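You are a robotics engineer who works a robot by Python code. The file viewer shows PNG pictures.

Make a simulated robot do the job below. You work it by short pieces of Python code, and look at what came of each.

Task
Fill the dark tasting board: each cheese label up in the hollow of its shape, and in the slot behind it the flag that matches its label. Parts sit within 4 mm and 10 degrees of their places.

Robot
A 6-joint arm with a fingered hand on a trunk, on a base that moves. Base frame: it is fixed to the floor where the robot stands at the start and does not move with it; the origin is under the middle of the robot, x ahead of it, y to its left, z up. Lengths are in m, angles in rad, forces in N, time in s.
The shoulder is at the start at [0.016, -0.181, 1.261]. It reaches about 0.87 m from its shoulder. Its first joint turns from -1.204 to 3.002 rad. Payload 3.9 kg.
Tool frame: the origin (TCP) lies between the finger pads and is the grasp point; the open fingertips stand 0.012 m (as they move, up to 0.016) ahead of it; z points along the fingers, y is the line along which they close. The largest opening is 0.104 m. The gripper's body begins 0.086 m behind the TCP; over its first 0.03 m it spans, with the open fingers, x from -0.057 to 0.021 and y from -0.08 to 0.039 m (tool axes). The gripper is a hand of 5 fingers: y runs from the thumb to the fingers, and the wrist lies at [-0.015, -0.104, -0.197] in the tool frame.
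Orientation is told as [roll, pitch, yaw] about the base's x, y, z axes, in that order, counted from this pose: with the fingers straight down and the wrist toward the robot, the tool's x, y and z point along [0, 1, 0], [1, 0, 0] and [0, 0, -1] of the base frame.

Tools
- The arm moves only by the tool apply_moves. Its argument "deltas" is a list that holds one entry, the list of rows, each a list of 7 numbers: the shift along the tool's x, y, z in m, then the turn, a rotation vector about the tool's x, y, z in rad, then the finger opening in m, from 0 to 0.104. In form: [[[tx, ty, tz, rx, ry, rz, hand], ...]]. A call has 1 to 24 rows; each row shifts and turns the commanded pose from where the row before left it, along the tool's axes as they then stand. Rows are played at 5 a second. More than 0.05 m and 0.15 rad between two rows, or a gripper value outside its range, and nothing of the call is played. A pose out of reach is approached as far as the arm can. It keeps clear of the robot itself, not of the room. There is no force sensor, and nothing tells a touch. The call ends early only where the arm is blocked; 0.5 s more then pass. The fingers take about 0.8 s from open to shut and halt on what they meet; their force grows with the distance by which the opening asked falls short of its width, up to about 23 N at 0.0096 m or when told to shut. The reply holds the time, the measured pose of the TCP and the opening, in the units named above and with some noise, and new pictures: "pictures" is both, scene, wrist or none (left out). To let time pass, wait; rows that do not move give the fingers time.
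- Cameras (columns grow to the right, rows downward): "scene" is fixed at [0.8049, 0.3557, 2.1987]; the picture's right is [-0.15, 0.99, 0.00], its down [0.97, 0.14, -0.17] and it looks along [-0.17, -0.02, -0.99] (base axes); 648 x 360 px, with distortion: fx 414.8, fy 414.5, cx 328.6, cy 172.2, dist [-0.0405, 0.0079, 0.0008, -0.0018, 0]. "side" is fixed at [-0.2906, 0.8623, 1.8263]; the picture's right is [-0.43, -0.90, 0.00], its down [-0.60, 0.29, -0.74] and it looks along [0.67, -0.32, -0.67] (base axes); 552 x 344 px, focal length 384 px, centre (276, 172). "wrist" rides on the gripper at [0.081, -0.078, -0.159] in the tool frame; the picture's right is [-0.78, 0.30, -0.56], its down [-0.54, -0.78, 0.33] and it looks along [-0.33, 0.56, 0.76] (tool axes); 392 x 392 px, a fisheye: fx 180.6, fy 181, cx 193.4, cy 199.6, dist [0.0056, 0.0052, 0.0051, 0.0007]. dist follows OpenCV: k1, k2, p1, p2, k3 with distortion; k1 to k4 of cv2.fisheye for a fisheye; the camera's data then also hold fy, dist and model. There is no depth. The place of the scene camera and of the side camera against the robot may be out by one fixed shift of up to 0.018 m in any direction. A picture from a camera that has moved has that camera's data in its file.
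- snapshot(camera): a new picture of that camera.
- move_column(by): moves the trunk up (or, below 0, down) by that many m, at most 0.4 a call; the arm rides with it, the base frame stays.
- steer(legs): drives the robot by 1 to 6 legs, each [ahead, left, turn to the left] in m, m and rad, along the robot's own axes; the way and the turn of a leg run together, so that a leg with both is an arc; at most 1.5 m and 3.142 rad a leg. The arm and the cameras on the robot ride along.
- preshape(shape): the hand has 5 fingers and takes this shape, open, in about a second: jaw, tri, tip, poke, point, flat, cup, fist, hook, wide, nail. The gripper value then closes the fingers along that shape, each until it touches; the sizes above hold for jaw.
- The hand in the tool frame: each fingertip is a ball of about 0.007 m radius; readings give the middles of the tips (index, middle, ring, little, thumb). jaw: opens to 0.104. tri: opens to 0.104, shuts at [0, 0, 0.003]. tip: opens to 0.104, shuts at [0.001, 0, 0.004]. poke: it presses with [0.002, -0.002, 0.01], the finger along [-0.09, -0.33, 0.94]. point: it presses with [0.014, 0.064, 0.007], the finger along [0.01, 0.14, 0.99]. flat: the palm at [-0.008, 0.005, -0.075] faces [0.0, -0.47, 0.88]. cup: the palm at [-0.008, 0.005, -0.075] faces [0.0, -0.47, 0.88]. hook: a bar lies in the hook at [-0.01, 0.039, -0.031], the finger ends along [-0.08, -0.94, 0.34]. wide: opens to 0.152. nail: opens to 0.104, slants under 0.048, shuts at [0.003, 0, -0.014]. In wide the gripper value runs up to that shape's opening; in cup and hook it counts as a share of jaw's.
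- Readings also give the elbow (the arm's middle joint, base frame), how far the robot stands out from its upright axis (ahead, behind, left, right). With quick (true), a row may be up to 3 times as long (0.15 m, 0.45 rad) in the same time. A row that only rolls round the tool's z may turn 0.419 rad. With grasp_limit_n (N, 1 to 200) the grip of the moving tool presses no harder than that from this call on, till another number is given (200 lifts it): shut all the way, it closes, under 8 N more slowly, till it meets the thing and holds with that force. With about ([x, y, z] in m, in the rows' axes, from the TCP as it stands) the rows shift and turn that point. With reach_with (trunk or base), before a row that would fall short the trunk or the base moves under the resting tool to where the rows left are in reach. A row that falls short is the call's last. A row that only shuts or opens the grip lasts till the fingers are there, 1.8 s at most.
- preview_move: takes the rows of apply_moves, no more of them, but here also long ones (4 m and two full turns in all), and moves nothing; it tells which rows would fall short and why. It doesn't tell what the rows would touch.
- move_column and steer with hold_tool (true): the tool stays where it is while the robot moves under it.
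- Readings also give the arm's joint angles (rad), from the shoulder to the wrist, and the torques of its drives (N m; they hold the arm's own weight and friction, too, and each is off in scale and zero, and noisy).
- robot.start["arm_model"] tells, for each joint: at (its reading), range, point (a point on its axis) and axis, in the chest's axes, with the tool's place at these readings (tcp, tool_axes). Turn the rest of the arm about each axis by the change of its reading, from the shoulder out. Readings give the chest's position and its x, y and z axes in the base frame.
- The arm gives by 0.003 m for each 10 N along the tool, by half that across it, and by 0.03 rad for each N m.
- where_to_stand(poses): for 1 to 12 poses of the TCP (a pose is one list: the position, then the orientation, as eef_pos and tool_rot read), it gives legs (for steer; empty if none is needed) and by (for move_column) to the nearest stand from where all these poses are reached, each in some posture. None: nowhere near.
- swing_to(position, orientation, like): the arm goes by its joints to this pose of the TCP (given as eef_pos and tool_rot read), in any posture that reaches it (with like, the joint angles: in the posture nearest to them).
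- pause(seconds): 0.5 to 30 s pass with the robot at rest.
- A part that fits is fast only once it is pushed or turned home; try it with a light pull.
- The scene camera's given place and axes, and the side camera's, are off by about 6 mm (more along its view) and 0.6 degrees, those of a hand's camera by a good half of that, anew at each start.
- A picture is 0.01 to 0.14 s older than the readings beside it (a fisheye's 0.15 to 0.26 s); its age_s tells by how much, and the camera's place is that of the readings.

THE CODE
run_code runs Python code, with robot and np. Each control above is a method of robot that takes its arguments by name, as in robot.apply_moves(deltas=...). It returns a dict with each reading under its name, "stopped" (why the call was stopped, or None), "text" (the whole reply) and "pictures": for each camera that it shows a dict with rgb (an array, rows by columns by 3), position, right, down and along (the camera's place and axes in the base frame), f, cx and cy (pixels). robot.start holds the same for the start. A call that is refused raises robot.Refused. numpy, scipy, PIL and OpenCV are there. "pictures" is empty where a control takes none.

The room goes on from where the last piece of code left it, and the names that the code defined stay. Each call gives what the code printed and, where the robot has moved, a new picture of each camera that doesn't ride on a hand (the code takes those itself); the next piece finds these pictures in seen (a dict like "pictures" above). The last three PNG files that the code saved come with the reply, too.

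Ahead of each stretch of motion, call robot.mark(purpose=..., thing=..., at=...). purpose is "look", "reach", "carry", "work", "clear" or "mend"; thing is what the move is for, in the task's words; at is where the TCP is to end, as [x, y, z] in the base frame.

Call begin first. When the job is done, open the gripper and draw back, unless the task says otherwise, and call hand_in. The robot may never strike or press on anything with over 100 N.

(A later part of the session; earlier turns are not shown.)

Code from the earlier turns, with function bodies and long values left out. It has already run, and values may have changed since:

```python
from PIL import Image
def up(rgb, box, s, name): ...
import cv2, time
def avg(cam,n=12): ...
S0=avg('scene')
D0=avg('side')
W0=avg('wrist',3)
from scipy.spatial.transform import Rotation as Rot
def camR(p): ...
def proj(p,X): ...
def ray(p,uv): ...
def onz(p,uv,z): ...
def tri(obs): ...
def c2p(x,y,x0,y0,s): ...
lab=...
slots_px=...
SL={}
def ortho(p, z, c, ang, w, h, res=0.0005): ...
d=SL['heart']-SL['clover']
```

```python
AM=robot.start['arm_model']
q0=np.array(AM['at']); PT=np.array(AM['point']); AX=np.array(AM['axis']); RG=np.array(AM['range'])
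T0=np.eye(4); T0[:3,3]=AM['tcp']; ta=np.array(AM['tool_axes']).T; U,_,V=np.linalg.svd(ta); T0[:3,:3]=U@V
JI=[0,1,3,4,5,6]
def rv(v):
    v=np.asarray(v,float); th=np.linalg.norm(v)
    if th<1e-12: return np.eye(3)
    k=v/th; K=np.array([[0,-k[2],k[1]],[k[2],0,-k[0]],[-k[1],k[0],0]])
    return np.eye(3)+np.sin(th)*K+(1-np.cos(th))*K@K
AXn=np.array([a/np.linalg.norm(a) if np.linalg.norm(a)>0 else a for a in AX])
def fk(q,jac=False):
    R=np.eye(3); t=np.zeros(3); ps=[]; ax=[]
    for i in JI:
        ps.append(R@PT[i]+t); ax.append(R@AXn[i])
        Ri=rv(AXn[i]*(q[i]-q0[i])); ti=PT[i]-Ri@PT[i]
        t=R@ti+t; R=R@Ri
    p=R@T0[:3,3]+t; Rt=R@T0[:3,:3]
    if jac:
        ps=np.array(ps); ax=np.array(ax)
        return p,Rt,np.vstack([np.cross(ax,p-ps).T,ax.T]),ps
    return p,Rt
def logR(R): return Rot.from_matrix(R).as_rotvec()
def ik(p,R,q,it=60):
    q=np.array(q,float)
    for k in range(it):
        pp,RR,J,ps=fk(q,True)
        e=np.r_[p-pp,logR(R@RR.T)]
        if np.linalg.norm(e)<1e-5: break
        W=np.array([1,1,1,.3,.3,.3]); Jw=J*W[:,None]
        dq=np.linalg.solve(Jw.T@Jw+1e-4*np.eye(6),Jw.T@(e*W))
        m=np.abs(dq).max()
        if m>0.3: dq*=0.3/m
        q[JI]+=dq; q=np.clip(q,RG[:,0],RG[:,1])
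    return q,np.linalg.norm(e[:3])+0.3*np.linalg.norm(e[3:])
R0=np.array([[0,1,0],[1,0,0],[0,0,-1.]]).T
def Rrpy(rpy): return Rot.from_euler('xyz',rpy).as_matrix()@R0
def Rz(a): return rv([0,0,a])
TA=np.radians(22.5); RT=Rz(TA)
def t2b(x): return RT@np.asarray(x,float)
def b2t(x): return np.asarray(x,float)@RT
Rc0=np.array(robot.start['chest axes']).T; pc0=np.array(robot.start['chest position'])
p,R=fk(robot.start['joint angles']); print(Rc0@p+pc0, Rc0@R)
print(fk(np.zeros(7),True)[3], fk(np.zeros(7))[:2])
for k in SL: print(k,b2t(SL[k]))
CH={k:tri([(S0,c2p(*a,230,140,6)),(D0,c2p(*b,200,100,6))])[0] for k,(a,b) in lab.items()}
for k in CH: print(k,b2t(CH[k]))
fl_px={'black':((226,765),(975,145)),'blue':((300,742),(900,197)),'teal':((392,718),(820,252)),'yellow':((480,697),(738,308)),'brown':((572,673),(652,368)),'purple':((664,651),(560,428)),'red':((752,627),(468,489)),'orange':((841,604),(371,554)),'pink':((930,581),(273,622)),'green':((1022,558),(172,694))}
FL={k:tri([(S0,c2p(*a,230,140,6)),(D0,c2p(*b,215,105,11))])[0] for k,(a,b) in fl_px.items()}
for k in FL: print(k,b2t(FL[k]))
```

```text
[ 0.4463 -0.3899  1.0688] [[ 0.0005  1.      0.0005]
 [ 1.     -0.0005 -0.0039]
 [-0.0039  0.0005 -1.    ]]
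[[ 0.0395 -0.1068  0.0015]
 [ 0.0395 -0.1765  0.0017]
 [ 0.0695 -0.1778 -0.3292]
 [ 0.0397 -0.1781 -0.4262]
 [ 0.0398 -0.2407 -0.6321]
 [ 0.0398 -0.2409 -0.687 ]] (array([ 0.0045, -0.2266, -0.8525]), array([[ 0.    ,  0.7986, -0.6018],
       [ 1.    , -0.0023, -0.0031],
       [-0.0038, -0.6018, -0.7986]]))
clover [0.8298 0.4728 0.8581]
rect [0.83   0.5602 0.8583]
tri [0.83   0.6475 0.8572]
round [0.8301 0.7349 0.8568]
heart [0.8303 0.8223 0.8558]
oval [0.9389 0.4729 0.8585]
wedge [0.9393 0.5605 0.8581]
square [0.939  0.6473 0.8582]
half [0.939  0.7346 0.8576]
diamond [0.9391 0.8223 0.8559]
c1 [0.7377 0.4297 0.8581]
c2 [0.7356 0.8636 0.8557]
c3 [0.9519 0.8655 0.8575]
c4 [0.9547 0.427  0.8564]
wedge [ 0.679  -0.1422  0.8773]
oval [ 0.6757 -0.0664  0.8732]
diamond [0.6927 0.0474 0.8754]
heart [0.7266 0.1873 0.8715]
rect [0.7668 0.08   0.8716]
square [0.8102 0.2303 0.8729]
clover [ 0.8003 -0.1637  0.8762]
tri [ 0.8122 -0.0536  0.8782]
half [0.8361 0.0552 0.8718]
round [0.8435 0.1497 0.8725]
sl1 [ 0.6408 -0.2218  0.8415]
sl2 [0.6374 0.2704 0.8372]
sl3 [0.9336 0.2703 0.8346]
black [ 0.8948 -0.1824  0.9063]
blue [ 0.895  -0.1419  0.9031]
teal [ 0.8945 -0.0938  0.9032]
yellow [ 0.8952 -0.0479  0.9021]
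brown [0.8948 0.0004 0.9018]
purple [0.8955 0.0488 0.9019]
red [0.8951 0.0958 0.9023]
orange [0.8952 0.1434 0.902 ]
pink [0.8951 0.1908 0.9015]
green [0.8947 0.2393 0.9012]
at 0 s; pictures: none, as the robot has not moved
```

```python
def rvb(ax,a):
    K=np.array([[0,-ax[2],ax[1]],[ax[2],0,-ax[0]],[-ax[1],ax[0],0]])
    return np.eye(3)+np.sin(a)[:,None,None]*K+(1-np.cos(a))[:,None,None]*(K@K)
def fkb(q):
    n=len(q); R=np.tile(np.eye(3),(n,1,1)); t=np.zeros((n,3)); ps=[];ax=[]
    for i in JI:
        ps.append(R@PT[i]+t); ax.append(R@AXn[i])
        Ri=rvb(AXn[i],q[:,i]-q0[i]); ti=PT[i]-Ri@PT[i]
        t=np.einsum('nij,nj->ni',R,ti)+t; R=R@Ri
    p=R@T0[:3,3]+t; Rt=R@T0[:3,:3]; ps=np.stack(ps,1); ax=np.stack(ax,1)
    J=np.concatenate([np.cross(ax,p[:,None]-ps),ax],2).transpose(0,2,1)
    return p,Rt,J,ps
def ikb(p,R,qi=None,it=40):
    n=len(p); q=np.tile(q0 if qi is None else qi,(n,1)).astype(float) if (qi is None or np.ndim(qi)==1) else qi.copy()
    W=np.array([1,1,1,.3,.3,.3])
    for k in range(it):
        pp,RR,J,ps=fkb(q)
        e=np.concatenate([p-pp,Rot.from_matrix(R@RR.transpose(0,2,1)).as_rotvec()],1)*W
        Jw=J*W[None,:,None]
        dq=np.linalg.solve(Jw.transpose(0,2,1)@Jw+2e-4*np.eye(6),np.einsum('nij,ni->nj',Jw,e)[...,None])[...,0]
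        m=np.abs(dq).max(1,keepdims=True); dq*=np.minimum(1,0.3/np.maximum(m,1e-9))
        q[:,JI]+=dq; q=np.clip(q,RG[:,0],RG[:,1])
    err=np.linalg.norm(e,axis=1)
    mar=np.minimum(q-RG[:,0],RG[:,1]-q)[:,JI]
    sv=np.linalg.svd(Jw,compute_uv=False)[:,-1]
    return q,err,mar.min(1),sv,ps
def chest_t(u,v,h,dz):
    Rb=Rz(h); return np.array([u,v,dz])+Rb@pc0, Rb@Rc0
def reach(stand,P,Rs):
    pc,Rc=chest_t(*stand)
    return ikb((P-pc)@Rc,Rc.T@Rs)
Pf=np.array([[0.895,-0.188,0.905],[0.895,-0.047,0.905],[0.895,0.24,0.905],[0.939,0.473,0.905],[0.939,0.822,0.905],[0.83,0.822,0.905],[0.83,0.473,0.905],[0.68,-0.14,0.86],[0.73,0.19,0.86]])
t=time.time()
res=[]
for pit in [0,-0.3]:
  Rs=np.array([Rrpy([0,pit,0])]*len(Pf))
  for h in np.radians([0,20,40,60,80]):
    for dz in [0,-0.1,-0.2]:
      best=None
      for u in [0.25]:
        for v in np.arange(0.2,0.75,0.05):
            q,err,mar,sv,ps=reach((u,v,h,dz),Pf,Rs)
            ok=(err<1e-3)
            sc=(ok.sum(),-err.sum())
            if best is None or sc>best[0]: best=(sc,v,ok.astype(int),err.round(3))
      print(pit,round(np.degrees(h)),dz,round(best[1],2),best[2],best[3])
print(time.time()-t)
```

```text
0 0 0 0.55 [0 0 1 1 0 0 1 1 1] [0.172 0.054 0.    0.    0.302 0.458 0.    0.    0.   ]
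0 0 -0.1 0.6 [0 0 1 1 0 0 1 0 1] [0.202 0.078 0.    0.    0.247 0.473 0.    0.018 0.   ]
0 0 -0.2 0.6 [0 0 1 1 0 0 1 0 1] [0.194 0.074 0.    0.    0.249 0.473 0.    0.005 0.   ]
0 20 0 0.45 [0 1 1 1 0 0 1 0 1] [0.071 0.    0.    0.    0.192 0.189 0.    0.229 0.   ]
0 20 -0.1 0.4 [1 1 1 1 0 0 1 0 1] [0.    0.    0.    0.    0.197 0.249 0.    0.29  0.   ]
0 20 -0.2 0.4 [1 1 1 1 0 0 1 0 0] [0.    0.    0.    0.    0.203 0.253 0.    0.263 0.024]
0 40 0 0.3 [0 0 1 1 0 0 1 0 1] [0.162 0.242 0.    0.    0.14  0.09  0.    0.301 0.   ]
0 40 -0.1 0.2 [0 0 1 1 0 0 1 0 1] [0.292 0.163 0.    0.    0.203 0.182 0.    0.191 0.   ]
0 40 -0.2 0.3 [0 0 1 1 0 0 1 0 0] [0.139 0.179 0.    0.    0.129 0.095 0.    0.349 0.078]
0 60 0 0.35 [0 0 0 1 0 1 1 0 0] [0.43  0.338 0.221 0.    0.057 0.    0.    0.697 0.215]
0 60 -0.1 0.35 [0 0 0 1 0 1 1 0 0] [0.617 0.46  0.204 0.    0.042 0.    0.    0.564 0.144]
0 60 -0.2 0.35 [0 0 0 1 0 1 1 0 0] [0.626 0.491 0.218 0.    0.04  0.    0.    0.471 0.207]
0 80 0 0.2 [0 0 0 1 0 0 1 0 0] [0.654 0.455 0.22  0.    0.116 0.065 0.    0.884 0.149]
0 80 -0.1 0.2 [0 0 0 1 0 0 1 0 0] [0.589 0.411 0.294 0.    0.098 0.05  0.001 0.668 0.147]
0 80 -0.2 0.35 [0 0 0 0 1 1 0 0 0] [0.786 0.668 0.405 0.203 0.    0.    0.181 0.693 0.267]
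-0.3 0 0 0.5 [0 1 1 1 0 0 0 1 1] [0.102 0.    0.    0.    0.414 0.527 0.114 0.    0.   ]
-0.3 0 -0.1 0.6 [0 0 1 1 0 0 1 1 1] [0.186 0.044 0.    0.    0.307 0.58  0.    0.    0.   ]
-0.3 0 -0.2 0.6 [0 0 1 1 0 0 1 1 0] [0.174 0.036 0.    0.    0.341 0.639 0.    0.    0.044]
-0.3 20 0 0.45 [0 1 1 1 0 0 1 0 1] [0.039 0.    0.    0.    0.348 0.209 0.    0.13  0.   ]
-0.3 20 -0.1 0.55 [0 1 1 1 0 0 1 0 0] [0.074 0.    0.    0.    0.056 0.239 0.    0.273 0.144]
-0.3 20 -0.2 0.5 [0 0 1 1 0 0 1 0 0] [0.037 0.034 0.    0.    0.1   0.292 0.    0.454 0.129]
-0.3 40 0 0.5 [0 0 0 1 1 1 1 0 0] [0.283 0.309 0.09  0.    0.    0.    0.    0.503 0.197]
-0.3 40 -0.1 0.3 [0 0 1 1 0 0 1 0 0] [0.509 0.33  0.    0.    0.418 0.284 0.    0.391 0.014]
-0.3 40 -0.2 0.3 [0 0 1 1 0 0 1 0 0] [0.385 0.243 0.    0.    0.36  0.214 0.    0.307 0.106]
-0.3 60 0 0.2 [0 0 1 1 0 0 1 0 1] [0.386 0.221 0.    0.    0.514 0.419 0.    0.677 0.   ]
-0.3 60 -0.1 0.35 [0 0 0 1 0 1 1 0 0] [0.501 0.357 0.177 0.    0.077 0.    0.    0.761 0.206]
-0.3 60 -0.2 0.3 [0 0 0 1 0 1 1 0 0] [0.65  0.496 0.181 0.    0.181 0.001 0.    0.548 0.152]
-0.3 80 0 0.2 [0 0 0 1 0 0 1 0 0] [0.69  0.468 0.115 0.    0.389 0.256 0.    0.898 0.121]
-0.3 80 -0.1 0.2 [0 0 0 1 0 0 1 0 0] [0.632 0.476 0.159 0.    0.326 0.154 0.    0.853 0.139]
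-0.3 80 -0.2 0.3 [0 0 0 0 1 1 0 0 0] [0.603 0.588 0.307 0.135 0.    0.    0.178 0.761 0.34 ]
7.306551218032837
at 0 s; pictures: none, as the robot has not moved
```

```python
import matplotlib; matplotlib.use('Agg'); import matplotlib.pyplot as plt
seeds=[q0,np.array([0.8,0.3,0,1.0,1.4,-1.0,0]),np.array([0.8,0.0,0,0.8,0,-0.8,1.5]),np.array([0.6,0.8,0,1.2,0.8,-0.8,0.5]),np.array([1.0,0.2,0,0.6,-1.5,0.8,2.5])]
def ikm(P,Rs):
    best=None
    for s in seeds:
        q,err,mar,sv,ps=ikb(P,Rs,s,25)
        sc=np.where(err<1e-3,1+np.minimum(mar,0.3)+sv-0.02*np.abs(q-q0).sum(1),-err)
        if best is None: best=[q,err,mar,sv,ps,sc]
        else:
            m=sc>best[5]
            for a,b in zip(best,[q,err,mar,sv,ps,sc]): a[m]=b[m]
    return best
xs=np.arange(0.2,0.85,0.04); ys=np.arange(-0.95,0.35,0.04)
XX,YY=np.meshgrid(xs,ys,indexing='ij')
fig,axs=plt.subplots(3,4,figsize=(20,9))
for i,dz in enumerate([0.09,-0.05,-0.2]):
  for j,yaw in enumerate([-1.0,-0.5,0,0.6]):
    P=np.stack([XX.ravel(),YY.ravel(),np.full(XX.size,0.89)],1)
    pc,Rc=chest_t(0,0,0,dz)
    b=ikm((P-pc)@Rc,np.tile(Rc.T@Rrpy([0,0,yaw]),(len(P),1,1)))
    ok=b[1]<1e-3
    a=axs[i,j]; s=a.scatter(-P[ok,1],P[ok,0],c=b[3][ok],vmin=0,vmax=0.15,s=60,marker='s'); a.set_title(f'dz {dz} yaw {yaw}'); a.set_aspect('equal'); a.grid(); a.set_xlim(-.35,.95); a.set_ylim(.2,.85)
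plt.tight_layout(); plt.savefig('a.png',dpi=80)
```

```text
Traceback (most recent call last):
  File "code7", line 2, in <module>
    import matplotlib; matplotlib.use('Agg'); import matplotlib.pyplot as plt
    ^^^^^^^^^^^^^^^^^
ModuleNotFoundError: No module named 'matplotlib'
at 0 s; pictures: none, as the robot has not moved
```

```python
seeds=[q0,np.array([0.8,0.3,0,1.0,1.4,-1.0,0]),np.array([0.8,0.0,0,0.8,0,-0.8,1.5]),np.array([0.6,0.8,0,1.2,0.8,-0.8,0.5]),np.array([1.0,0.2,0,0.6,-1.5,0.8,2.5])]
def ikm(P,Rs):
    best=None
    for s in seeds:
        q,err,mar,sv,ps=ikb(P,Rs,s,25)
        sc=np.where(err<1e-3,1+np.minimum(mar,0.3)+sv-0.02*np.abs(q-q0).sum(1),-err)
        if best is None: best=[q,err,mar,sv,ps,sc]
        else:
            m=sc>best[5]
            for a,b in zip(best,[q,err,mar,sv,ps,sc]): a[m]=b[m]
    return best
xs=np.arange(0.85,0.15,-0.05); ys=np.arange(0.35,-0.96,-0.05)
XX,YY=np.meshgrid(xs,ys,indexing='ij')
img=np.full((3*len(xs)*14+60,4*len(ys)*14+80,3),255,np.uint8)
for i,dz in enumerate([0.09,-0.05,-0.2]):
  for j,yaw in enumerate([-1.0,-0.5,0,0.6]):
    P=np.stack([XX.ravel(),YY.ravel(),np.full(XX.size,0.89)],1)
    pc,Rc=chest_t(0,0,0,dz)
    b=ikm((P-pc)@Rc,np.tile(Rc.T@Rrpy([0,0,yaw]),(len(P),1,1)))
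    ok=(b[1]<1e-3).reshape(XX.shape); sv=b[3].reshape(XX.shape); q5=b[0][:,5].reshape(XX.shape)
    oy=i*(len(xs)*14+20)+18; ox=j*(len(ys)*14+20)
    cv2.putText(img,f'dz {dz} yaw {yaw}',(ox,oy-4),0,0.45,(0,0,0))
    for a in range(len(xs)):
        for c in range(len(ys)):
            g=int(min(sv[a,c]/0.12,1)*255)
            col=((255-g,g,0) if q5[a,c]<0 else (255-g,g,255)) if ok[a,c] else (220,220,220)
            cv2.rectangle(img,(ox+c*14,oy+a*14),(ox+c*14+12,oy+a*14+12),col,-1)
            if abs(ys[c])<1e-6 or abs(xs[a]-0.5)<1e-6 or abs(ys[c]+0.5)<1e-6: cv2.circle(img,(ox+c*14+6,oy+a*14+6),1,(0,0,0),-1)
Image.fromarray(img).save('a.png')
```

```text
at 0 s; pictures: a.png
```

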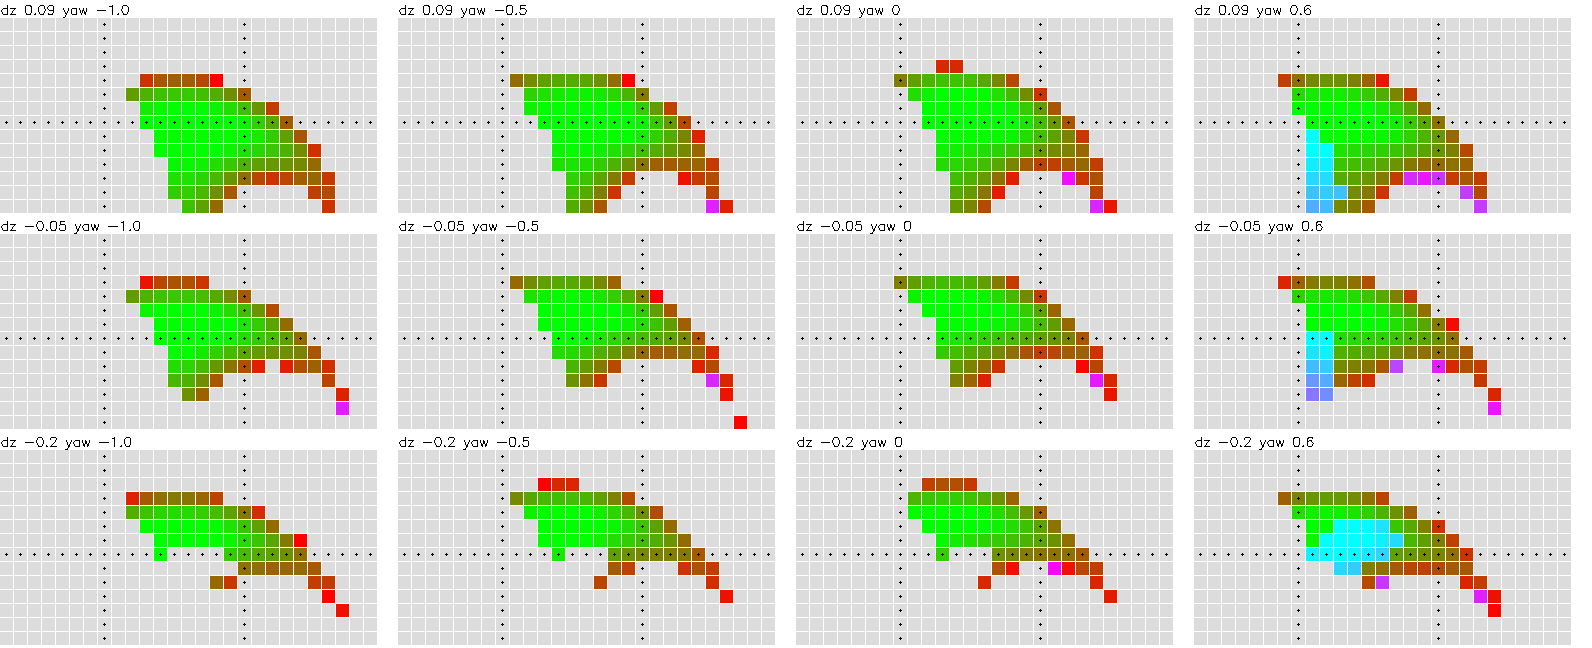

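```python
pc,Rc=chest_t(0,0,0,0)
for P in [(0.55,-0.30,0.88),(0.52,-0.38,0.88),(0.59,-0.37,0.905)]:
    print(P)
    for sgn in (1,-1):
        q=q0.copy()
        for yaw in np.arange(0,2.3,0.1)*sgn:
            q,e=ik(Rc.T@(np.array(P)-pc),Rc.T@Rrpy([0,0,yaw]),q)
            if round(abs(yaw)*10)%4==0:
                J=fk(q,True)[2]*np.array([1,1,1,.3,.3,.3])[:,None]
                print('  %.1f'%yaw,q[JI].round(2),'%.4f'%e,'%.3f'%np.linalg.svd(J)[1][-1])
# counter corner, register corners
for k,(a,b) in {'counter':((548,466),(1116,416)),'divider':((566,468),(1108,436)),'tablecorner':((581,437),(1120,470)),'reg':((372,545),(1178,255))}.items():
    X,e=tri([(S0,c2p(*a,0,0,2.5)),(D0,c2p(*b,0,0,3))]); print(k,b2t(X),e)
for i in range(4):
    p=robot.snapshot(camera='wrist'); print(p.keys(),p['pictures']['wrist']['position'],p['pictures']['wrist']['along'])
```

```text
(0.55, -0.3, 0.88)
  0.0 [ 0.39  0.22  1.66  0.21 -1.38  0.02] 0.0000 0.133
  0.4 [ 0.43  0.33  1.61  0.57 -1.41 -0.35] 0.0000 0.130
  0.8 [ 0.53  0.39  1.47  0.84 -1.52 -0.76] 0.0000 0.112
  1.2 [ 0.69  0.38  1.23  0.95 -1.7  -1.18] 0.0000 0.087
  1.6 [ 0.89  0.32  0.88  0.87 -1.87 -1.64] 0.0000 0.053
  2.0 [ 1.26  0.24  0.18  0.58 -1.82 -2.22] 0.0137 0.013
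  -0.0 [ 0.39  0.22  1.66  0.21 -1.38  0.02] 0.0000 0.133
  -0.4 [ 0.4   0.09  1.62 -0.15 -1.39  0.37] 0.0000 0.138
  -0.8 [ 0.45 -0.    1.5  -0.45 -1.46  0.74] 0.0000 0.140
  -1.2 [ 0.55 -0.06  1.32 -0.65 -1.59  1.12] 0.0000 0.131
  -1.6 [ 0.67 -0.07  1.1  -0.71 -1.75  1.51] 0.0000 0.111
  -2.0 [ 0.83 -0.06  0.82 -0.64 -1.89  1.92] 0.0000 0.081
(0.52, -0.38, 0.88)
  0.0 [ 0.28  0.49  1.7   0.47 -1.3   0.06] 0.0000 0.116
  0.4 [ 0.34  0.59  1.62  0.83 -1.32 -0.36] 0.0000 0.108
  0.8 [ 0.47  0.61  1.43  1.06 -1.47 -0.82] 0.0000 0.095
  1.2 [ 0.66  0.56  1.17  1.1  -1.71 -1.28] 0.0000 0.074
  1.6 [ 0.9   0.47  0.79  0.93 -1.9  -1.77] 0.0000 0.041
  2.0 [ 1.11  0.38  0.44  0.65 -1.99 -2.26] 0.0214 0.011
  -0.0 [ 0.28  0.49  1.7   0.47 -1.3   0.06] 0.0000 0.116
  -0.4 [ 0.3   0.35  1.69  0.1  -1.38  0.42] 0.0000 0.124
  -0.8 [ 0.37  0.23  1.6  -0.22 -1.48  0.74] 0.0000 0.133
  -1.2 [ 0.46  0.14  1.45 -0.46 -1.6   1.07] 0.0000 0.135
  -1.6 [ 0.59  0.1   1.24 -0.57 -1.76  1.42] 0.0000 0.121
  -2.0 [ 0.73  0.09  0.99 -0.56 -1.9   1.8 ] 0.0000 0.097
(0.59, -0.37, 0.905)
  0.0 [ 0.56  0.36  1.44  0.37 -1.33 -0.05] 0.0000 0.122
  0.4 [ 0.63  0.44  1.33  0.69 -1.38 -0.48] 0.0000 0.102
  0.8 [ 0.78  0.46  1.09  0.88 -1.51 -0.95] 0.0000 0.074
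  1.2 [ 1.09  0.42  0.55  0.84 -1.63 -1.5 ] 0.0000 0.021
  1.6 [ 1.16  0.37  0.46  0.74 -1.84 -1.88] 0.0530 0.012
  2.0 [ 1.17  0.31  0.46  0.58 -2.01 -2.25] 0.0881 0.014
  -0.0 [ 0.56  0.36  1.44  0.37 -1.33 -0.05] 0.0000 0.122
  -0.4 [ 0.56  0.26  1.43  0.02 -1.35  0.34] 0.0000 0.130
  -0.8 [ 0.61  0.16  1.32 -0.29 -1.42  0.72] 0.0000 0.126
  -1.2 [ 0.71  0.09  1.13 -0.51 -1.53  1.1 ] 0.0000 0.111
  -1.6 [ 0.85  0.06  0.86 -0.61 -1.65  1.49] 0.0000 0.084
  -2.0 [ 1.1   0.06  0.38 -0.57 -1.7   1.94] 0.0000 0.032
counter [ 0.6116 -0.2784  0.8851] [array([-1.3148, -1.0594]), array([-1.3386,  0.2332])]
divider [ 0.6127 -0.2635  0.8586] [array([-1.8501, -1.495 ]), array([-1.9146,  0.3059])]
tablecorner [ 0.5733 -0.2394  0.8355] [array([-1.4818, -1.21  ]), array([-1.5925,  0.2522])]
reg [ 0.6693 -0.4682  1.0241] [array([-4.8634, -3.9438]), array([-4.2807,  1.0316])]
dict_keys(['stopped', 'text', 'taken', 'pictures']) [ 0.3689 -0.3133  1.2222] [ 0.5556 -0.3337 -0.7615]
dict_keys(['stopped', 'text', 'taken', 'pictures']) [ 0.3689 -0.3133  1.2222] [ 0.5556 -0.3337 -0.7615]
dict_keys(['stopped', 'text', 'taken', 'pictures']) [ 0.3689 -0.3133  1.2222] [ 0.5556 -0.3337 -0.7615]
dict_keys(['stopped', 'text', 'taken', 'pictures']) [ 0.3689 -0.3133  1.2222] [ 0.5556 -0.3337 -0.7615]
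at 0 s; pictures: none, as the robot has not moved
```

```python
LOG=[]; ST={'r':robot.start,'grip':0.104}
def note(r,tag=''):
    ST['r']=r; LOG.append((tag,{k:v for k,v in r.items() if k not in('pictures',)}))
    if r.get('stopped'): print('STOPPED:',r['stopped'])
    return r
def pose(r=None):
    r=r or ST['r']; return np.array(r['eef_pos']),Rrpy(r['tool_rot'])
def base_t(r=None):
    r=r or ST['r']; x,y,h=r['robot x, y, heading']; u,v,_=b2t([x,y,0]); return np.array([u,v,h-TA])
def show(r=None):
    r=r or ST['r']; p,R=pose(r)
    print('t',r['time_s'],'tcp_t',b2t(p),'rpy_t',np.degrees(Rot.from_matrix(RT.T@R@R0.T).as_euler('xyz')).round(2),'w',r['gripper_width'],'base',base_t(r),'q',np.array(r['joint angles'])[JI].round(2))
def leg_to(u,v,h):
    b=base_t(); th=h-b[2]; D=(Rz(-b[2]-th/2)@np.array([u-b[0],v-b[1],0]))[:2]
    if abs(th)>1e-6: D*=(th/2)/np.sin(th/2)
    return [float(D[0]),float(D[1]),float(th)]
def drive(u,v,h):
    r=note(robot.steer(legs=[leg_to(u,v,h)]),'steer'); show(); return r
HD=np.radians(25)
def stand_for(u,v,rel=(0.55,-0.30),h=HD):
    d=Rz(h)@np.array([rel[0],rel[1],0]); return u-d[0],v-d[1],h
s=stand_for(0.676,-0.066,(0.52,-0.30)); print(s,leg_to(*s))
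robot.mark(purpose='reach',thing='oval cheese',at=t2b([0.676,-0.066,0.865]).tolist())
r=drive(*s); print(r['text'])
W1=avg('wrist',8); print(W1['position'])
up(W1['rgb'],(0,0,392,392),3,'a.png')
```

```text
(np.float64(0.07793447221873218), np.float64(-0.013869159994168774), np.float64(0.4363323129985824)) [0.0794216523258513, -0.016043463714610177, 0.8290313946973065]
t 2.7 tcp_t [ 0.6481 -0.1809  1.0665] rpy_t [ 0.06  0.   25.06] w 0.1036 base [ 0.0792 -0.0134  0.4383] q [ 0.1   1.35  2.19  1.05 -1.23  0.65]
time_s: 2.7
eef_pos: [0.668, 0.0809, 1.0665]
tool_rot: [0.001, 0.0, 0.83]
gripper_width: 0.1036
shape: jaw
fingertips: [[0.0063, 0.0577, 0.0036], [-0.0109, 0.0588, 0.004], [-0.0285, 0.059, -0.0003], [-0.0434, 0.0564, -0.019], [0.0003, -0.0588, 0.0019]]
joint angles: [0.096, 1.347, 0.0, 2.194, 1.051, -1.234, 0.646]
joint torques: [8.66, 12.32, 0.65, 1.33, -1.18, 0.73, -0.07]
elbow: [0.4858, -0.2836, 1.191]
trunk travel left (down, up): [-0.365, 0.092]
robot x, y, heading: [0.0783, 0.0179, 0.831]
stands out: [0.522, 0.326, 0.284, 0.583]
chest position: [0.0645, -0.0028, 1.26]
chest axes: [[0.6739, 0.7384, -0.0239], [-0.7386, 0.6742, 0.0037], [0.0188, 0.0152, 0.9997]]
[0.557  0.0789 1.2243]
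at 3 s; pictures: scene, side, a.png
```

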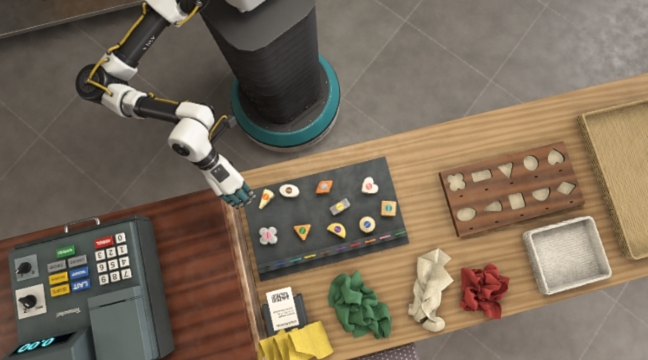

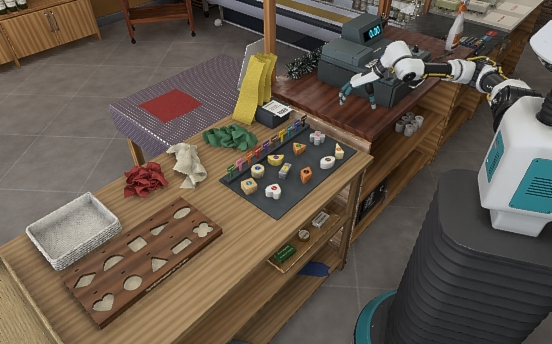

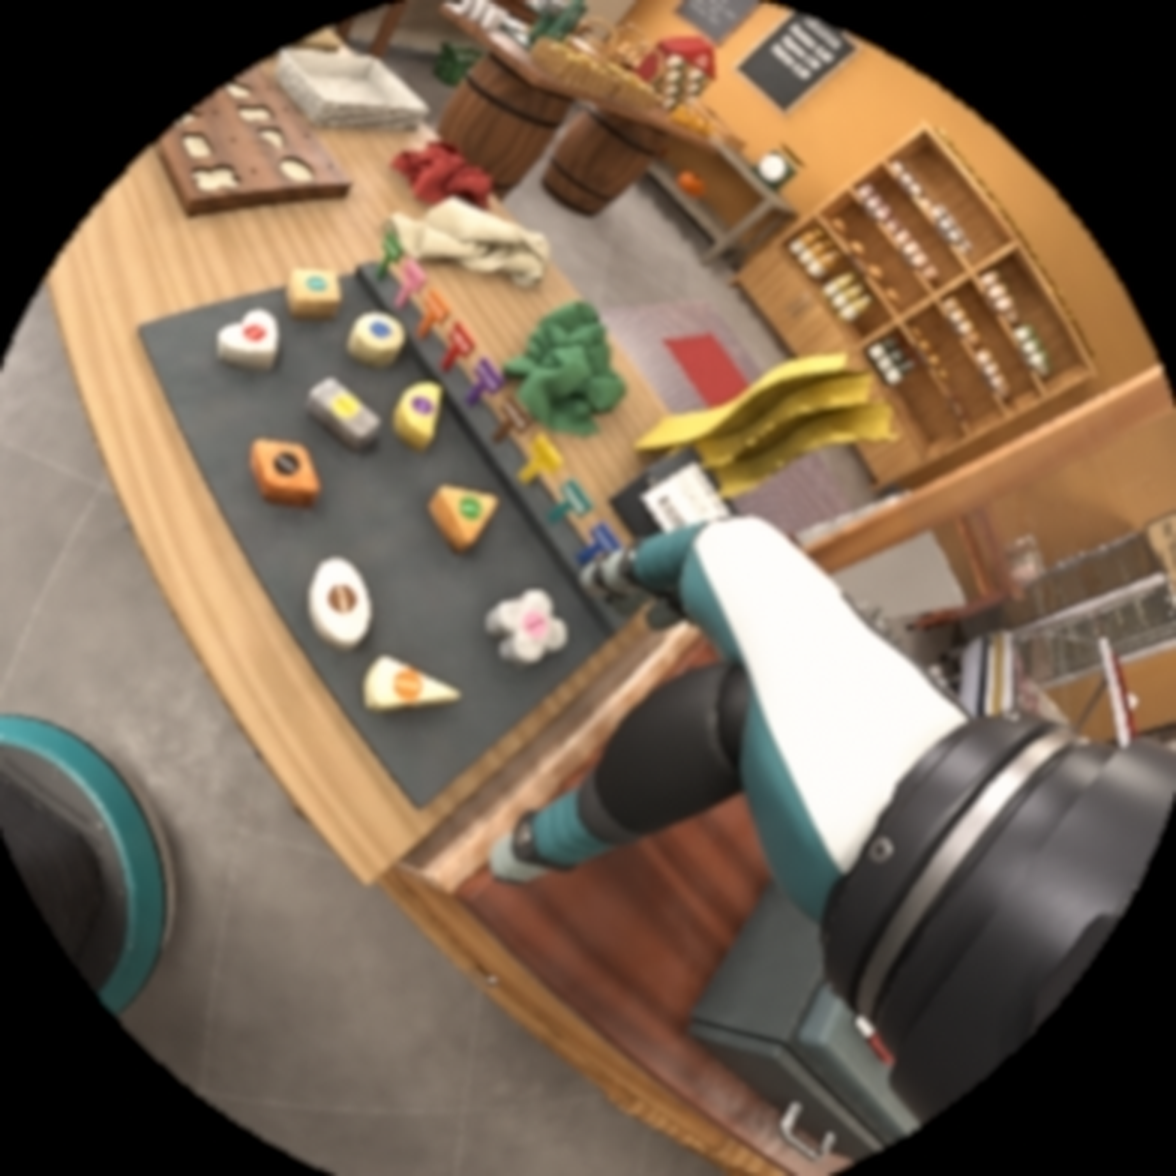

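```python
w1={'square':(316,284),'heart':(254,332),'round':(379,329),'rect':(345,406),'half':(422,405),'diamond':(286,464),'tri':(470,508),'oval':(341,598),'clover':(535,624),'wedge':(407,685)}
for k,a in w1.items():
    print(k,b2t(onz(W1,c2p(*a,0,0,3),0.874)[0]),b2t(CH[k]))
r=note(robot.preshape(shape='tri'),'preshape'); print(r['text'])
W1b=avg('wrist',8); print(W1b['position'],W1b['along'],W1['along'])
up(W1b['rgb'],(120,120,320,320),4,'a.png')
```

```text
square [0.7992 0.2143 0.874 ] [0.8102 0.2303 0.8729]
heart [0.7187 0.1732 0.874 ] [0.7266 0.1873 0.8715]
round [0.8304 0.1395 0.874 ] [0.8435 0.1497 0.8725]
rect [0.7559 0.0696 0.874 ] [0.7668 0.08   0.8716]
half [0.8212 0.046  0.874 ] [0.8361 0.0552 0.8718]
diamond [0.6865 0.0404 0.874 ] [0.6927 0.0474 0.8754]
tri [ 0.801  -0.0568  0.874 ] [ 0.8122 -0.0536  0.8782]
oval [ 0.6686 -0.0684  0.874 ] [ 0.6757 -0.0664  0.8732]
clover [ 0.7877 -0.163   0.874 ] [ 0.8003 -0.1637  0.8762]
wedge [ 0.6723 -0.1424  0.874 ] [ 0.679  -0.1422  0.8773]
time_s: 3.6
eef_pos: [0.6683, 0.0807, 1.0663]
tool_rot: [0.001, 0.0, 0.83]
gripper_width: 0.1022
shape: tri
fingertips: [[0.0081, 0.0579, 0.0029], [-0.0091, 0.059, 0.0037], [-0.025, -0.0072, -0.052], [-0.0373, -0.009, -0.0556], [0.0003, -0.0588, 0.0019]]
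joint angles: [0.096, 1.347, 0.0, 2.194, 1.051, -1.234, 0.646]
joint torques: [8.54, 12.76, 0.64, 1.63, -1.16, 0.59, -0.06]
elbow: [0.4829, -0.2858, 1.1932]
trunk travel left (down, up): [-0.365, 0.092]
robot x, y, heading: [0.0783, 0.0179, 0.831]
stands out: [0.522, 0.326, 0.284, 0.584]
chest position: [0.0648, -0.0027, 1.26]
chest axes: [[0.6743, 0.738, -0.0242], [-0.7382, 0.6746, 0.0038], [0.0191, 0.0153, 0.9997]]
[0.5574 0.0787 1.2241] [ 0.6205  0.1853 -0.7621] [ 0.6205  0.1852 -0.7621]
at 4 s; pictures: scene, side, a.png
```

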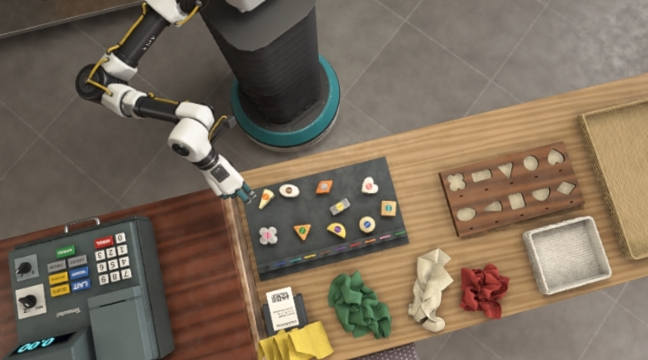

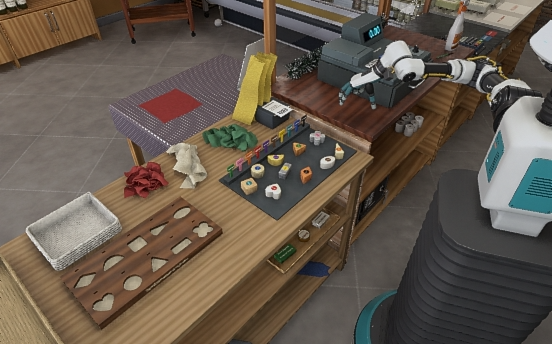

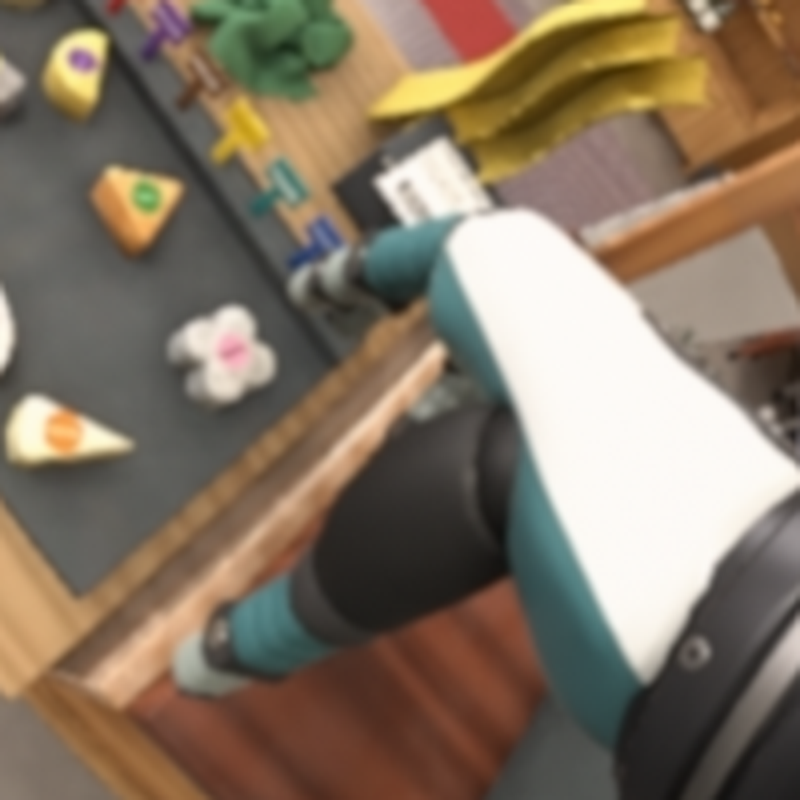

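```python
from scipy.spatial.transform import Slerp
from scipy.ndimage import gaussian_filter1d
def Rt(yaw,pitch=0,roll=0):   # tool orientation, angles (deg) in the table frame -> base frame matrix
    return RT@Rz(np.radians(yaw))@rv([0,np.radians(pitch),0])@rv([np.radians(roll),0,0])@R0
CAM_T=None
def cam_in_tool(p,r):
    pp,R=pose(r); return R.T@(p['position']-pp), R.T@camR(p)
cs=[cam_in_tool(W1,LOG[0][1]),cam_in_tool(W1b,LOG[1][1]),cam_in_tool(W0,robot.start)]
for c in cs: print(c[0],c[1].T.ravel())
def rows_for(way,p0,R_0,g0,v=0.035,w=0.13,blend=0.012,nmin=1):
    # way: list of (pos_base,R,grip)
    Ps=[p0]+[np.asarray(a[0],float) for a in way]; Rs=[R_0]+[a[1] for a in way]; Gs=[g0]+[a[2] for a in way]
    L=[max(np.linalg.norm(Ps[i+1]-Ps[i])/(way[i][3] if len(way[i])>3 else v),np.linalg.norm(logR(Rs[i].T@Rs[i+1]))/w,1e-3) for i in range(len(way))]
    S=np.r_[0,np.cumsum(L)]; n=max(nmin,int(np.ceil(S[-1]))+(1 if S[-1]>2 else 0))
    if n>2:
        wt=np.ones(n); wt[0]=wt[-1]=0.5; s=np.cumsum(wt)/wt.sum()*S[-1]
    else: s=np.arange(1,n+1)/n*S[-1]
    sl=Slerp(S,Rot.from_matrix(np.array(Rs))); Pa=np.array(Ps)
    rows=[]; p,R=p0,R_0; pts=[]
    for x in np.minimum(s,S[-1]):
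        pn=np.array([np.interp(x,S,Pa[:,k]) for k in range(3)]); Rn=sl(x).as_matrix(); g=float(np.interp(x,S,Gs))
        rows.append([*(R.T@(pn-p)),*logR(R.T@Rn),g]); p,R=pn,Rn; pts.append((pn,Rn))
    return [[float(a) for a in r] for r in rows],pts
def check(pts):
    r=ST['r']; Rc=np.array(r['chest axes']).T; pc=np.array(r['chest position']); q=np.array(r['joint angles']); worst=0; sv=1; mar=9
    for p,R in pts:
        q,e=ik(Rc.T@(p-pc),Rc.T@R,q); worst=max(worst,e)
        J=fk(q,True)[2]*np.array([1,1,1,.3,.3,.3])[:,None]; sv=min(sv,np.linalg.svd(J)[1][-1]); mar=min(mar,np.minimum(q-RG[:,0],RG[:,1]-q)[JI].min())
    return worst,sv,mar
def go(way,quiet=False,**kw):
    extra={k:kw.pop(k) for k in list(kw) if k in('grasp_limit_n',)}
    p0,R_0=pose()
    rows,pts=rows_for(way,p0,R_0,ST['grip'],**kw)
    c=check(pts)
    if c[0]>1e-3 or c[1]<0.03: raise Exception(f'path not safe {c}')
    for i in range(0,len(rows),24):
        r=note(robot.apply_moves(deltas=[rows[i:i+24]],**extra),'go')
        if r['stopped']: break
    ST['grip']=rows[-1][6]
    if not quiet: show()
    return r
VIEWS={}
def wv(name,n=8):
    p=avg('wrist',n); p['r']={k:v for k,v in ST['r'].items() if k!='pictures'}; VIEWS[name]=p; return p
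W1['r']=LOG[0][1]; VIEWS['W1']=W1
go([(t2b([0.676,-0.066,0.925]),Rt(-22),0.07)])
W2=wv('W2')
up(W2['rgb'],(0,0,392,392),3,'a.png')
```

```text
[ 0.0807 -0.0764 -0.1577] [-0.7755  0.2977 -0.5567 -0.536  -0.7765  0.3314 -0.3337  0.5554  0.7617]
[ 0.0806 -0.0763 -0.1577] [-0.7762  0.2968 -0.5563 -0.535  -0.7768  0.3321 -0.3336  0.5554  0.7617]
[ 0.0805 -0.0779 -0.1569] [-0.7758  0.2968 -0.5568 -0.5351 -0.7772  0.3311 -0.3345  0.5548  0.7618]
Traceback (most recent call last):
  File "code12", line 47, in <module>
    go([(t2b([0.676,-0.066,0.925]),Rt(-22),0.07)])
    ~~^^^^^^^^^^^^^^^^^^^^^^^^^^^^^^^^^^^^^^^^^^^^
  File "code12", line 36, in go
    if c[0]>1e-3 or c[1]<0.03: raise Exception(f'path not safe {c}')
                               ^^^^^^^^^^^^^^^^^^^^^^^^^^^^^^^^^^^^^
Exception: path not safe (np.float64(4.870376137710562e-06), np.float64(0.02666551883800492), np.float64(0.21184817958776958))
at 4 s; pictures: none, as the robot has not moved
```

```python
def go(way,quiet=False,svmin=0.04,**kw):
    extra={k:kw.pop(k) for k in list(kw) if k in('grasp_limit_n',)}
    p0,R_0=pose()
    rows,pts=rows_for(way,p0,R_0,ST['grip'],**kw)
    c=check(pts)
    if c[0]>1e-3 or c[1]<svmin: raise Exception(f'path not safe {c}')
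    for i in range(0,len(rows),24):
        r=note(robot.apply_moves(deltas=[rows[i:i+24]],**extra),'go')
        if r['stopped']: break
    ST['grip']=rows[-1][6]
    if not quiet: show()
    return r
way=[(t2b([0.676,-0.066,0.925]),Rt(-22),0.07)]
rows,pts=rows_for(way,*pose(),0.104)
pv=robot.preview_move(deltas=[rows]); print(pv['text'])
go(way,svmin=0.02)
W2=wv('W2'); print(cam_in_tool(W2,W2['r'])[0],ST['r']['fingertips'],ST['r']['chest position'])
up(W2['rgb'],(0,0,392,392),3,'a.png')
```

```text
every row is in reach
fingertips at the last pose, as now bent (base frame): [[0.708, 0.208, 0.923], [0.709, 0.191, 0.922], [0.642, 0.175, 0.979], [0.64, 0.163, 0.982], [0.591, 0.199, 0.924]]
t 6.7 tcp_t [ 0.676  -0.0633  0.9242] rpy_t [ -0.11   0.29 -21.7 ] w 0.0709 base [ 0.0792 -0.0134  0.4383] q [ 0.44 -0.01  1.7  -0.47 -1.63  0.67]
[ 0.0811 -0.0785 -0.1587] [[0.009, 0.0413, 0.004], [-0.0089, 0.0418, 0.0038], [-0.0245, -0.0075, -0.0566], [-0.0361, -0.0081, -0.0627], [0.0008, -0.0433, 0.0033]] [0.0633, -0.002, 1.2614]
at 7 s; pictures: scene, side, a.png
```

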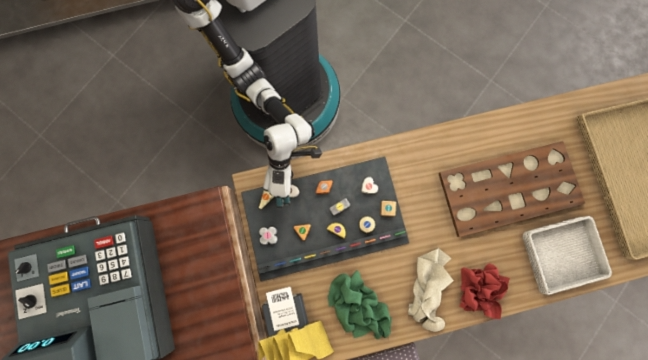

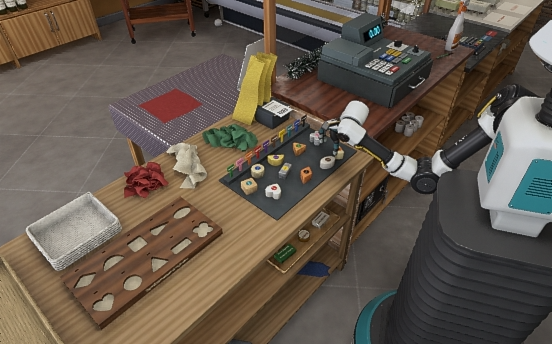

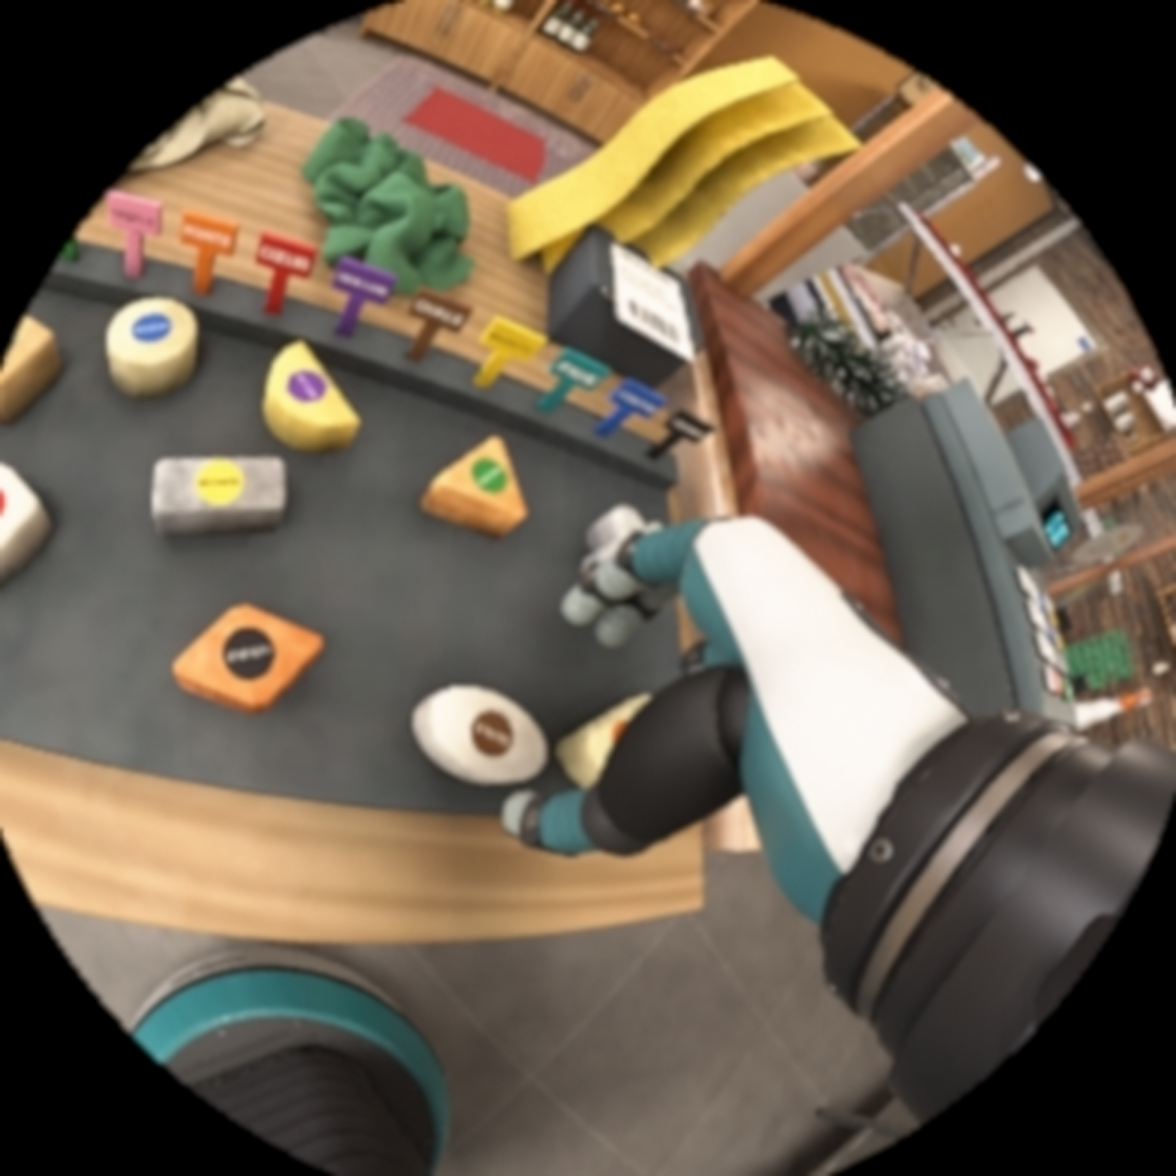

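```python
def dens(P,step=0.008,closed=True):
    P=np.asarray(P,float); out=[]
    n=len(P)
    for i in range(n if closed else n-1):
        a,b=P[i],P[(i+1)%n]; k=max(1,int(np.ceil(np.linalg.norm(b-a)/step)))
        out+= [a+(b-a)*j/k for j in range(k)]
    return np.array(out)
SS=5
def rend(cam,faces,box):
    # faces: list of (pts3d(base), {basis:value}); returns dict basis->low res image
    x0,y0,x1,y1=box; W,H=x1-x0,y1-y0
    lab_=np.zeros((H*SS,W*SS),np.int32)
    allp=np.concatenate([f[0] for f in faces]); uv=proj(cam,allp)
    uv=np.round((((uv-[x0,y0])+0.5)*SS-0.5)*16).clip(-1e6,1e6).astype(np.int32); o=0
    for i,f in enumerate(faces):
        n=len(f[0])
        if len(f)>2 and f[2] is not None:   # clip to an earlier face's polygon
            m=np.zeros(lab_.shape,np.uint8); cv2.fillPoly(m,[uv[o:o+n]],1,8,4)
            lab_[(m>0)&np.isin(lab_,f[2])]=i+1
        else: cv2.fillPoly(lab_,[uv[o:o+n]],i+1,8,4)
        o+=n
    key=(H,W)
    if key not in _PI: _PI[key]=((np.arange(H*SS)//SS)[:,None]*W+(np.arange(W*SS)//SS)[None,:]).ravel()
    nf=len(faces)+1
    cov=np.bincount(_PI[key]*nf+lab_.ravel(),minlength=H*W*nf).reshape(H*W,nf).astype(np.float32)/SS**2
    return cov
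_PI={}
def design(cam,faces,box,names,sig):
    cov=rend(cam,faces,box); x0,y0,x1,y1=box; W,H=x1-x0,y1-y0
    L=np.zeros((len(faces)+1,len(names)),np.float32); L[0,0]=1
    for i,f in enumerate(faces):
        for k,v in f[1].items():
            if k in names: L[i+1,names.index(k)]=v
    B=(cov@L).reshape(H,W,-1)
    B=cv2.GaussianBlur(B,(0,0),sig,borderType=cv2.BORDER_REPLICATE)
    return B.reshape(H,W,-1)
def sigof(cam): return {'fisheye':1.0,'radial':0.75}.get(cam.get('model'),0.45)
class Obs:
    def __init__(s,cam,model,x,band=3.0,mask=None,grad=('bg',),sig=None,scale=10.,pad=6,skip=()):
        s.cam,s.model,s.band,s.mask,s.grad,s.scale,s.pad,s.skip=cam,model,band,mask,grad,scale,pad,skip; s.sig=sig or sigof(cam); s.setup(x)
    def setup(s,x):
        F=s.model(x,s.cam); uv=proj(s.cam,np.concatenate([f[0] for f in F if not f[1].get('_nobox')])); H,W=s.cam['rgb'].shape[:2]
        s.box=(max(0,int(uv[:,0].min())-s.pad),max(0,int(uv[:,1].min())-s.pad),min(W,int(uv[:,0].max())+s.pad+1),min(H,int(uv[:,1].max())+s.pad+1))
        s.names=['bg']+sorted({k for f in F for k in f[1] if k[0]!='_'}-{'bg'})
        x0,y0,x1,y1=s.box; s.I=s.cam['rgb'][y0:y1,x0:x1].astype(np.float32)
        B=design(s.cam,F,s.box,s.names,0.3)
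        main=[i for i,n in enumerate(s.names) if '.' not in n]
        l=B[...,main].argmax(2).astype(np.uint8)
        e=(cv2.dilate(l,np.ones((2,2)))!=cv2.erode(l,np.ones((2,2))))|(B[...,main].max(2)<0.9)
        m=cv2.distanceTransform((~e).astype(np.uint8),cv2.DIST_L2,3)<=s.band
        for n in s.skip:
            if n in s.names: m&=~(cv2.GaussianBlur(B[...,s.names.index(n)],(0,0),s.sig)>0.03)
        if s.mask is not None: m&=~s.mask[y0:y1,x0:x1]
        s.m=m; yy,xx=np.mgrid[0:y1-y0,0:x1-x0]; s.gx=((xx-xx.mean())/max(1,xx.std()))[m]; s.gy=((yy-yy.mean())/max(1,yy.std()))[m]
        s.y=s.I[m]; s.w=np.ones(len(s.y))
    def A(s,x):
        B=design(s.cam,s.model(x,s.cam),s.box,s.names,s.sig)[s.m]
        ex=[B[:,s.names.index(n)]*g for n in s.grad if n in s.names for g in (s.gx,s.gy)]
        return np.column_stack([B]+ex) if ex else B
    def res(s,x,rew=False):
        A=s.A(x).astype(float)
        for it in range(3 if rew else 1):
            Aw=A*s.w[:,None]; C=np.linalg.solve(Aw.T@A+1e-4*np.eye(A.shape[1]),Aw.T@s.y); r=A@C-s.y
            if rew: s.w=1/(1+(r**2).mean(1)/s.scale**2)
        s.C=C; s.pred=A@C; s.rms=np.sqrt(np.median((r**2).mean(1))) if len(r) else 0
        return (r*np.sqrt(s.w)[:,None]).ravel()
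    def vis(s,x,z=8):
        s.res(x); P=s.I*0.35; P[s.m]=s.pred
        a=cv2.resize(s.I,None,fx=z,fy=z,interpolation=cv2.INTER_CUBIC).clip(0,255).astype(np.uint8); b=cv2.resize(P,None,fx=z,fy=z,interpolation=cv2.INTER_CUBIC).clip(0,255).astype(np.uint8)
        return np.hstack([a,b])
def fit(obs,x,steps,iters=8,prior=None,resetup=(1,3)):
    x=np.array(x,float); steps=np.array(steps,float); fr=np.nonzero(steps)[0]; x00=x.copy(); cov=None
    for it in range(iters):
        if it in resetup:
            for o in obs: o.setup(x)
        r=np.concatenate([o.res(x,True) for o in obs]); J=[]
        for i in fr:
            d=np.zeros(len(x)); d[i]=steps[i]
            J.append((np.concatenate([o.res(x+d) for o in obs])-np.concatenate([o.res(x-d) for o in obs]))/2)
        J=np.array(J).T; s2=max((r**2).mean(),1)*12   # residuals are correlated
        Hh=J.T@J/s2; g=J.T@r/s2
        if prior is not None:
            pw=(steps[fr]/np.array(prior,float)[fr])**2; Hh=Hh+np.diag(pw); g=g+pw*(x-x00)[fr]/steps[fr]
        cov=np.linalg.inv(Hh+1e-6*np.eye(len(fr))); dx=-cov@g
        m=np.abs(dx).max()
        if m>5: dx*=5/m
        x[fr]+=dx*steps[fr]
        if m<0.05 and it>max(resetup+(0,)): break
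    sd=np.zeros(len(x)); sd[fr]=np.sqrt(np.diag(cov))*steps[fr]
    for o in obs: o.res(x)
    return x,sd
def tile(ims,name,W=1500):
    rows=[];cur=[];w=0
    for im in ims:
        if w+im.shape[1]>W and cur: rows.append(cur);cur=[];w=0
        cur.append(im); w+=im.shape[1]+4
    rows.append(cur); H=sum(max(i.shape[0] for i in r)+4 for r in rows); Wm=max(sum(i.shape[1]+4 for i in r) for r in rows)
    out=np.zeros((H,Wm,3),np.uint8); y=0
    for r in rows:
        x=0
        for im in r: out[y:y+im.shape[0],x:x+im.shape[1]]=im; x+=im.shape[1]+4
        y+=max(i.shape[0] for i in r)+4
    Image.fromarray(out).save(name)
w2={'round':(152,327),'rect':(220,482),'half':(307,385),'diamond':(248,653),'tri':(488,475),'oval':(491,733)}
for k in w2:
    X,e=tri([(W1,c2p(*w1[k],0,0,3)),(W2,c2p(*w2[k],0,0,3))]); print(k,b2t(X),e)
zz=0.860
tile([ortho(W2,zz,t2b([0.76,0.02,0])[:2],TA,0.42,0.27,0.0003)],'a.png')
tile([ortho(W1,zz,t2b([0.76,0.03,0])[:2],TA,0.52,0.27,0.00036)],'b.png')
```

```text
round [0.8456 0.1551 0.8529] [array([-0.3623,  0.4115]), array([ 0.0959, -0.9902])]
rect [0.767  0.0827 0.8514] [array([-0.738 ,  0.4117]), array([ 0.5267, -1.4963])]
half [0.8386 0.0584 0.8492] [array([-0.4495,  0.4154]), array([ 0.215, -1.018])]
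diamond [0.6909 0.0494 0.8575] [array([-0.9464,  0.2146]), array([ 0.8626, -1.6494])]
tri [ 0.8134 -0.0523  0.8538] [array([-0.5955,  0.4692]), array([ 0.3175, -1.1098])]
oval [ 0.674  -0.0637  0.853 ] [array([-0.8588,  0.295 ]), array([ 0.5456, -1.3059])]
at 7 s; pictures: a.png, b.png
```

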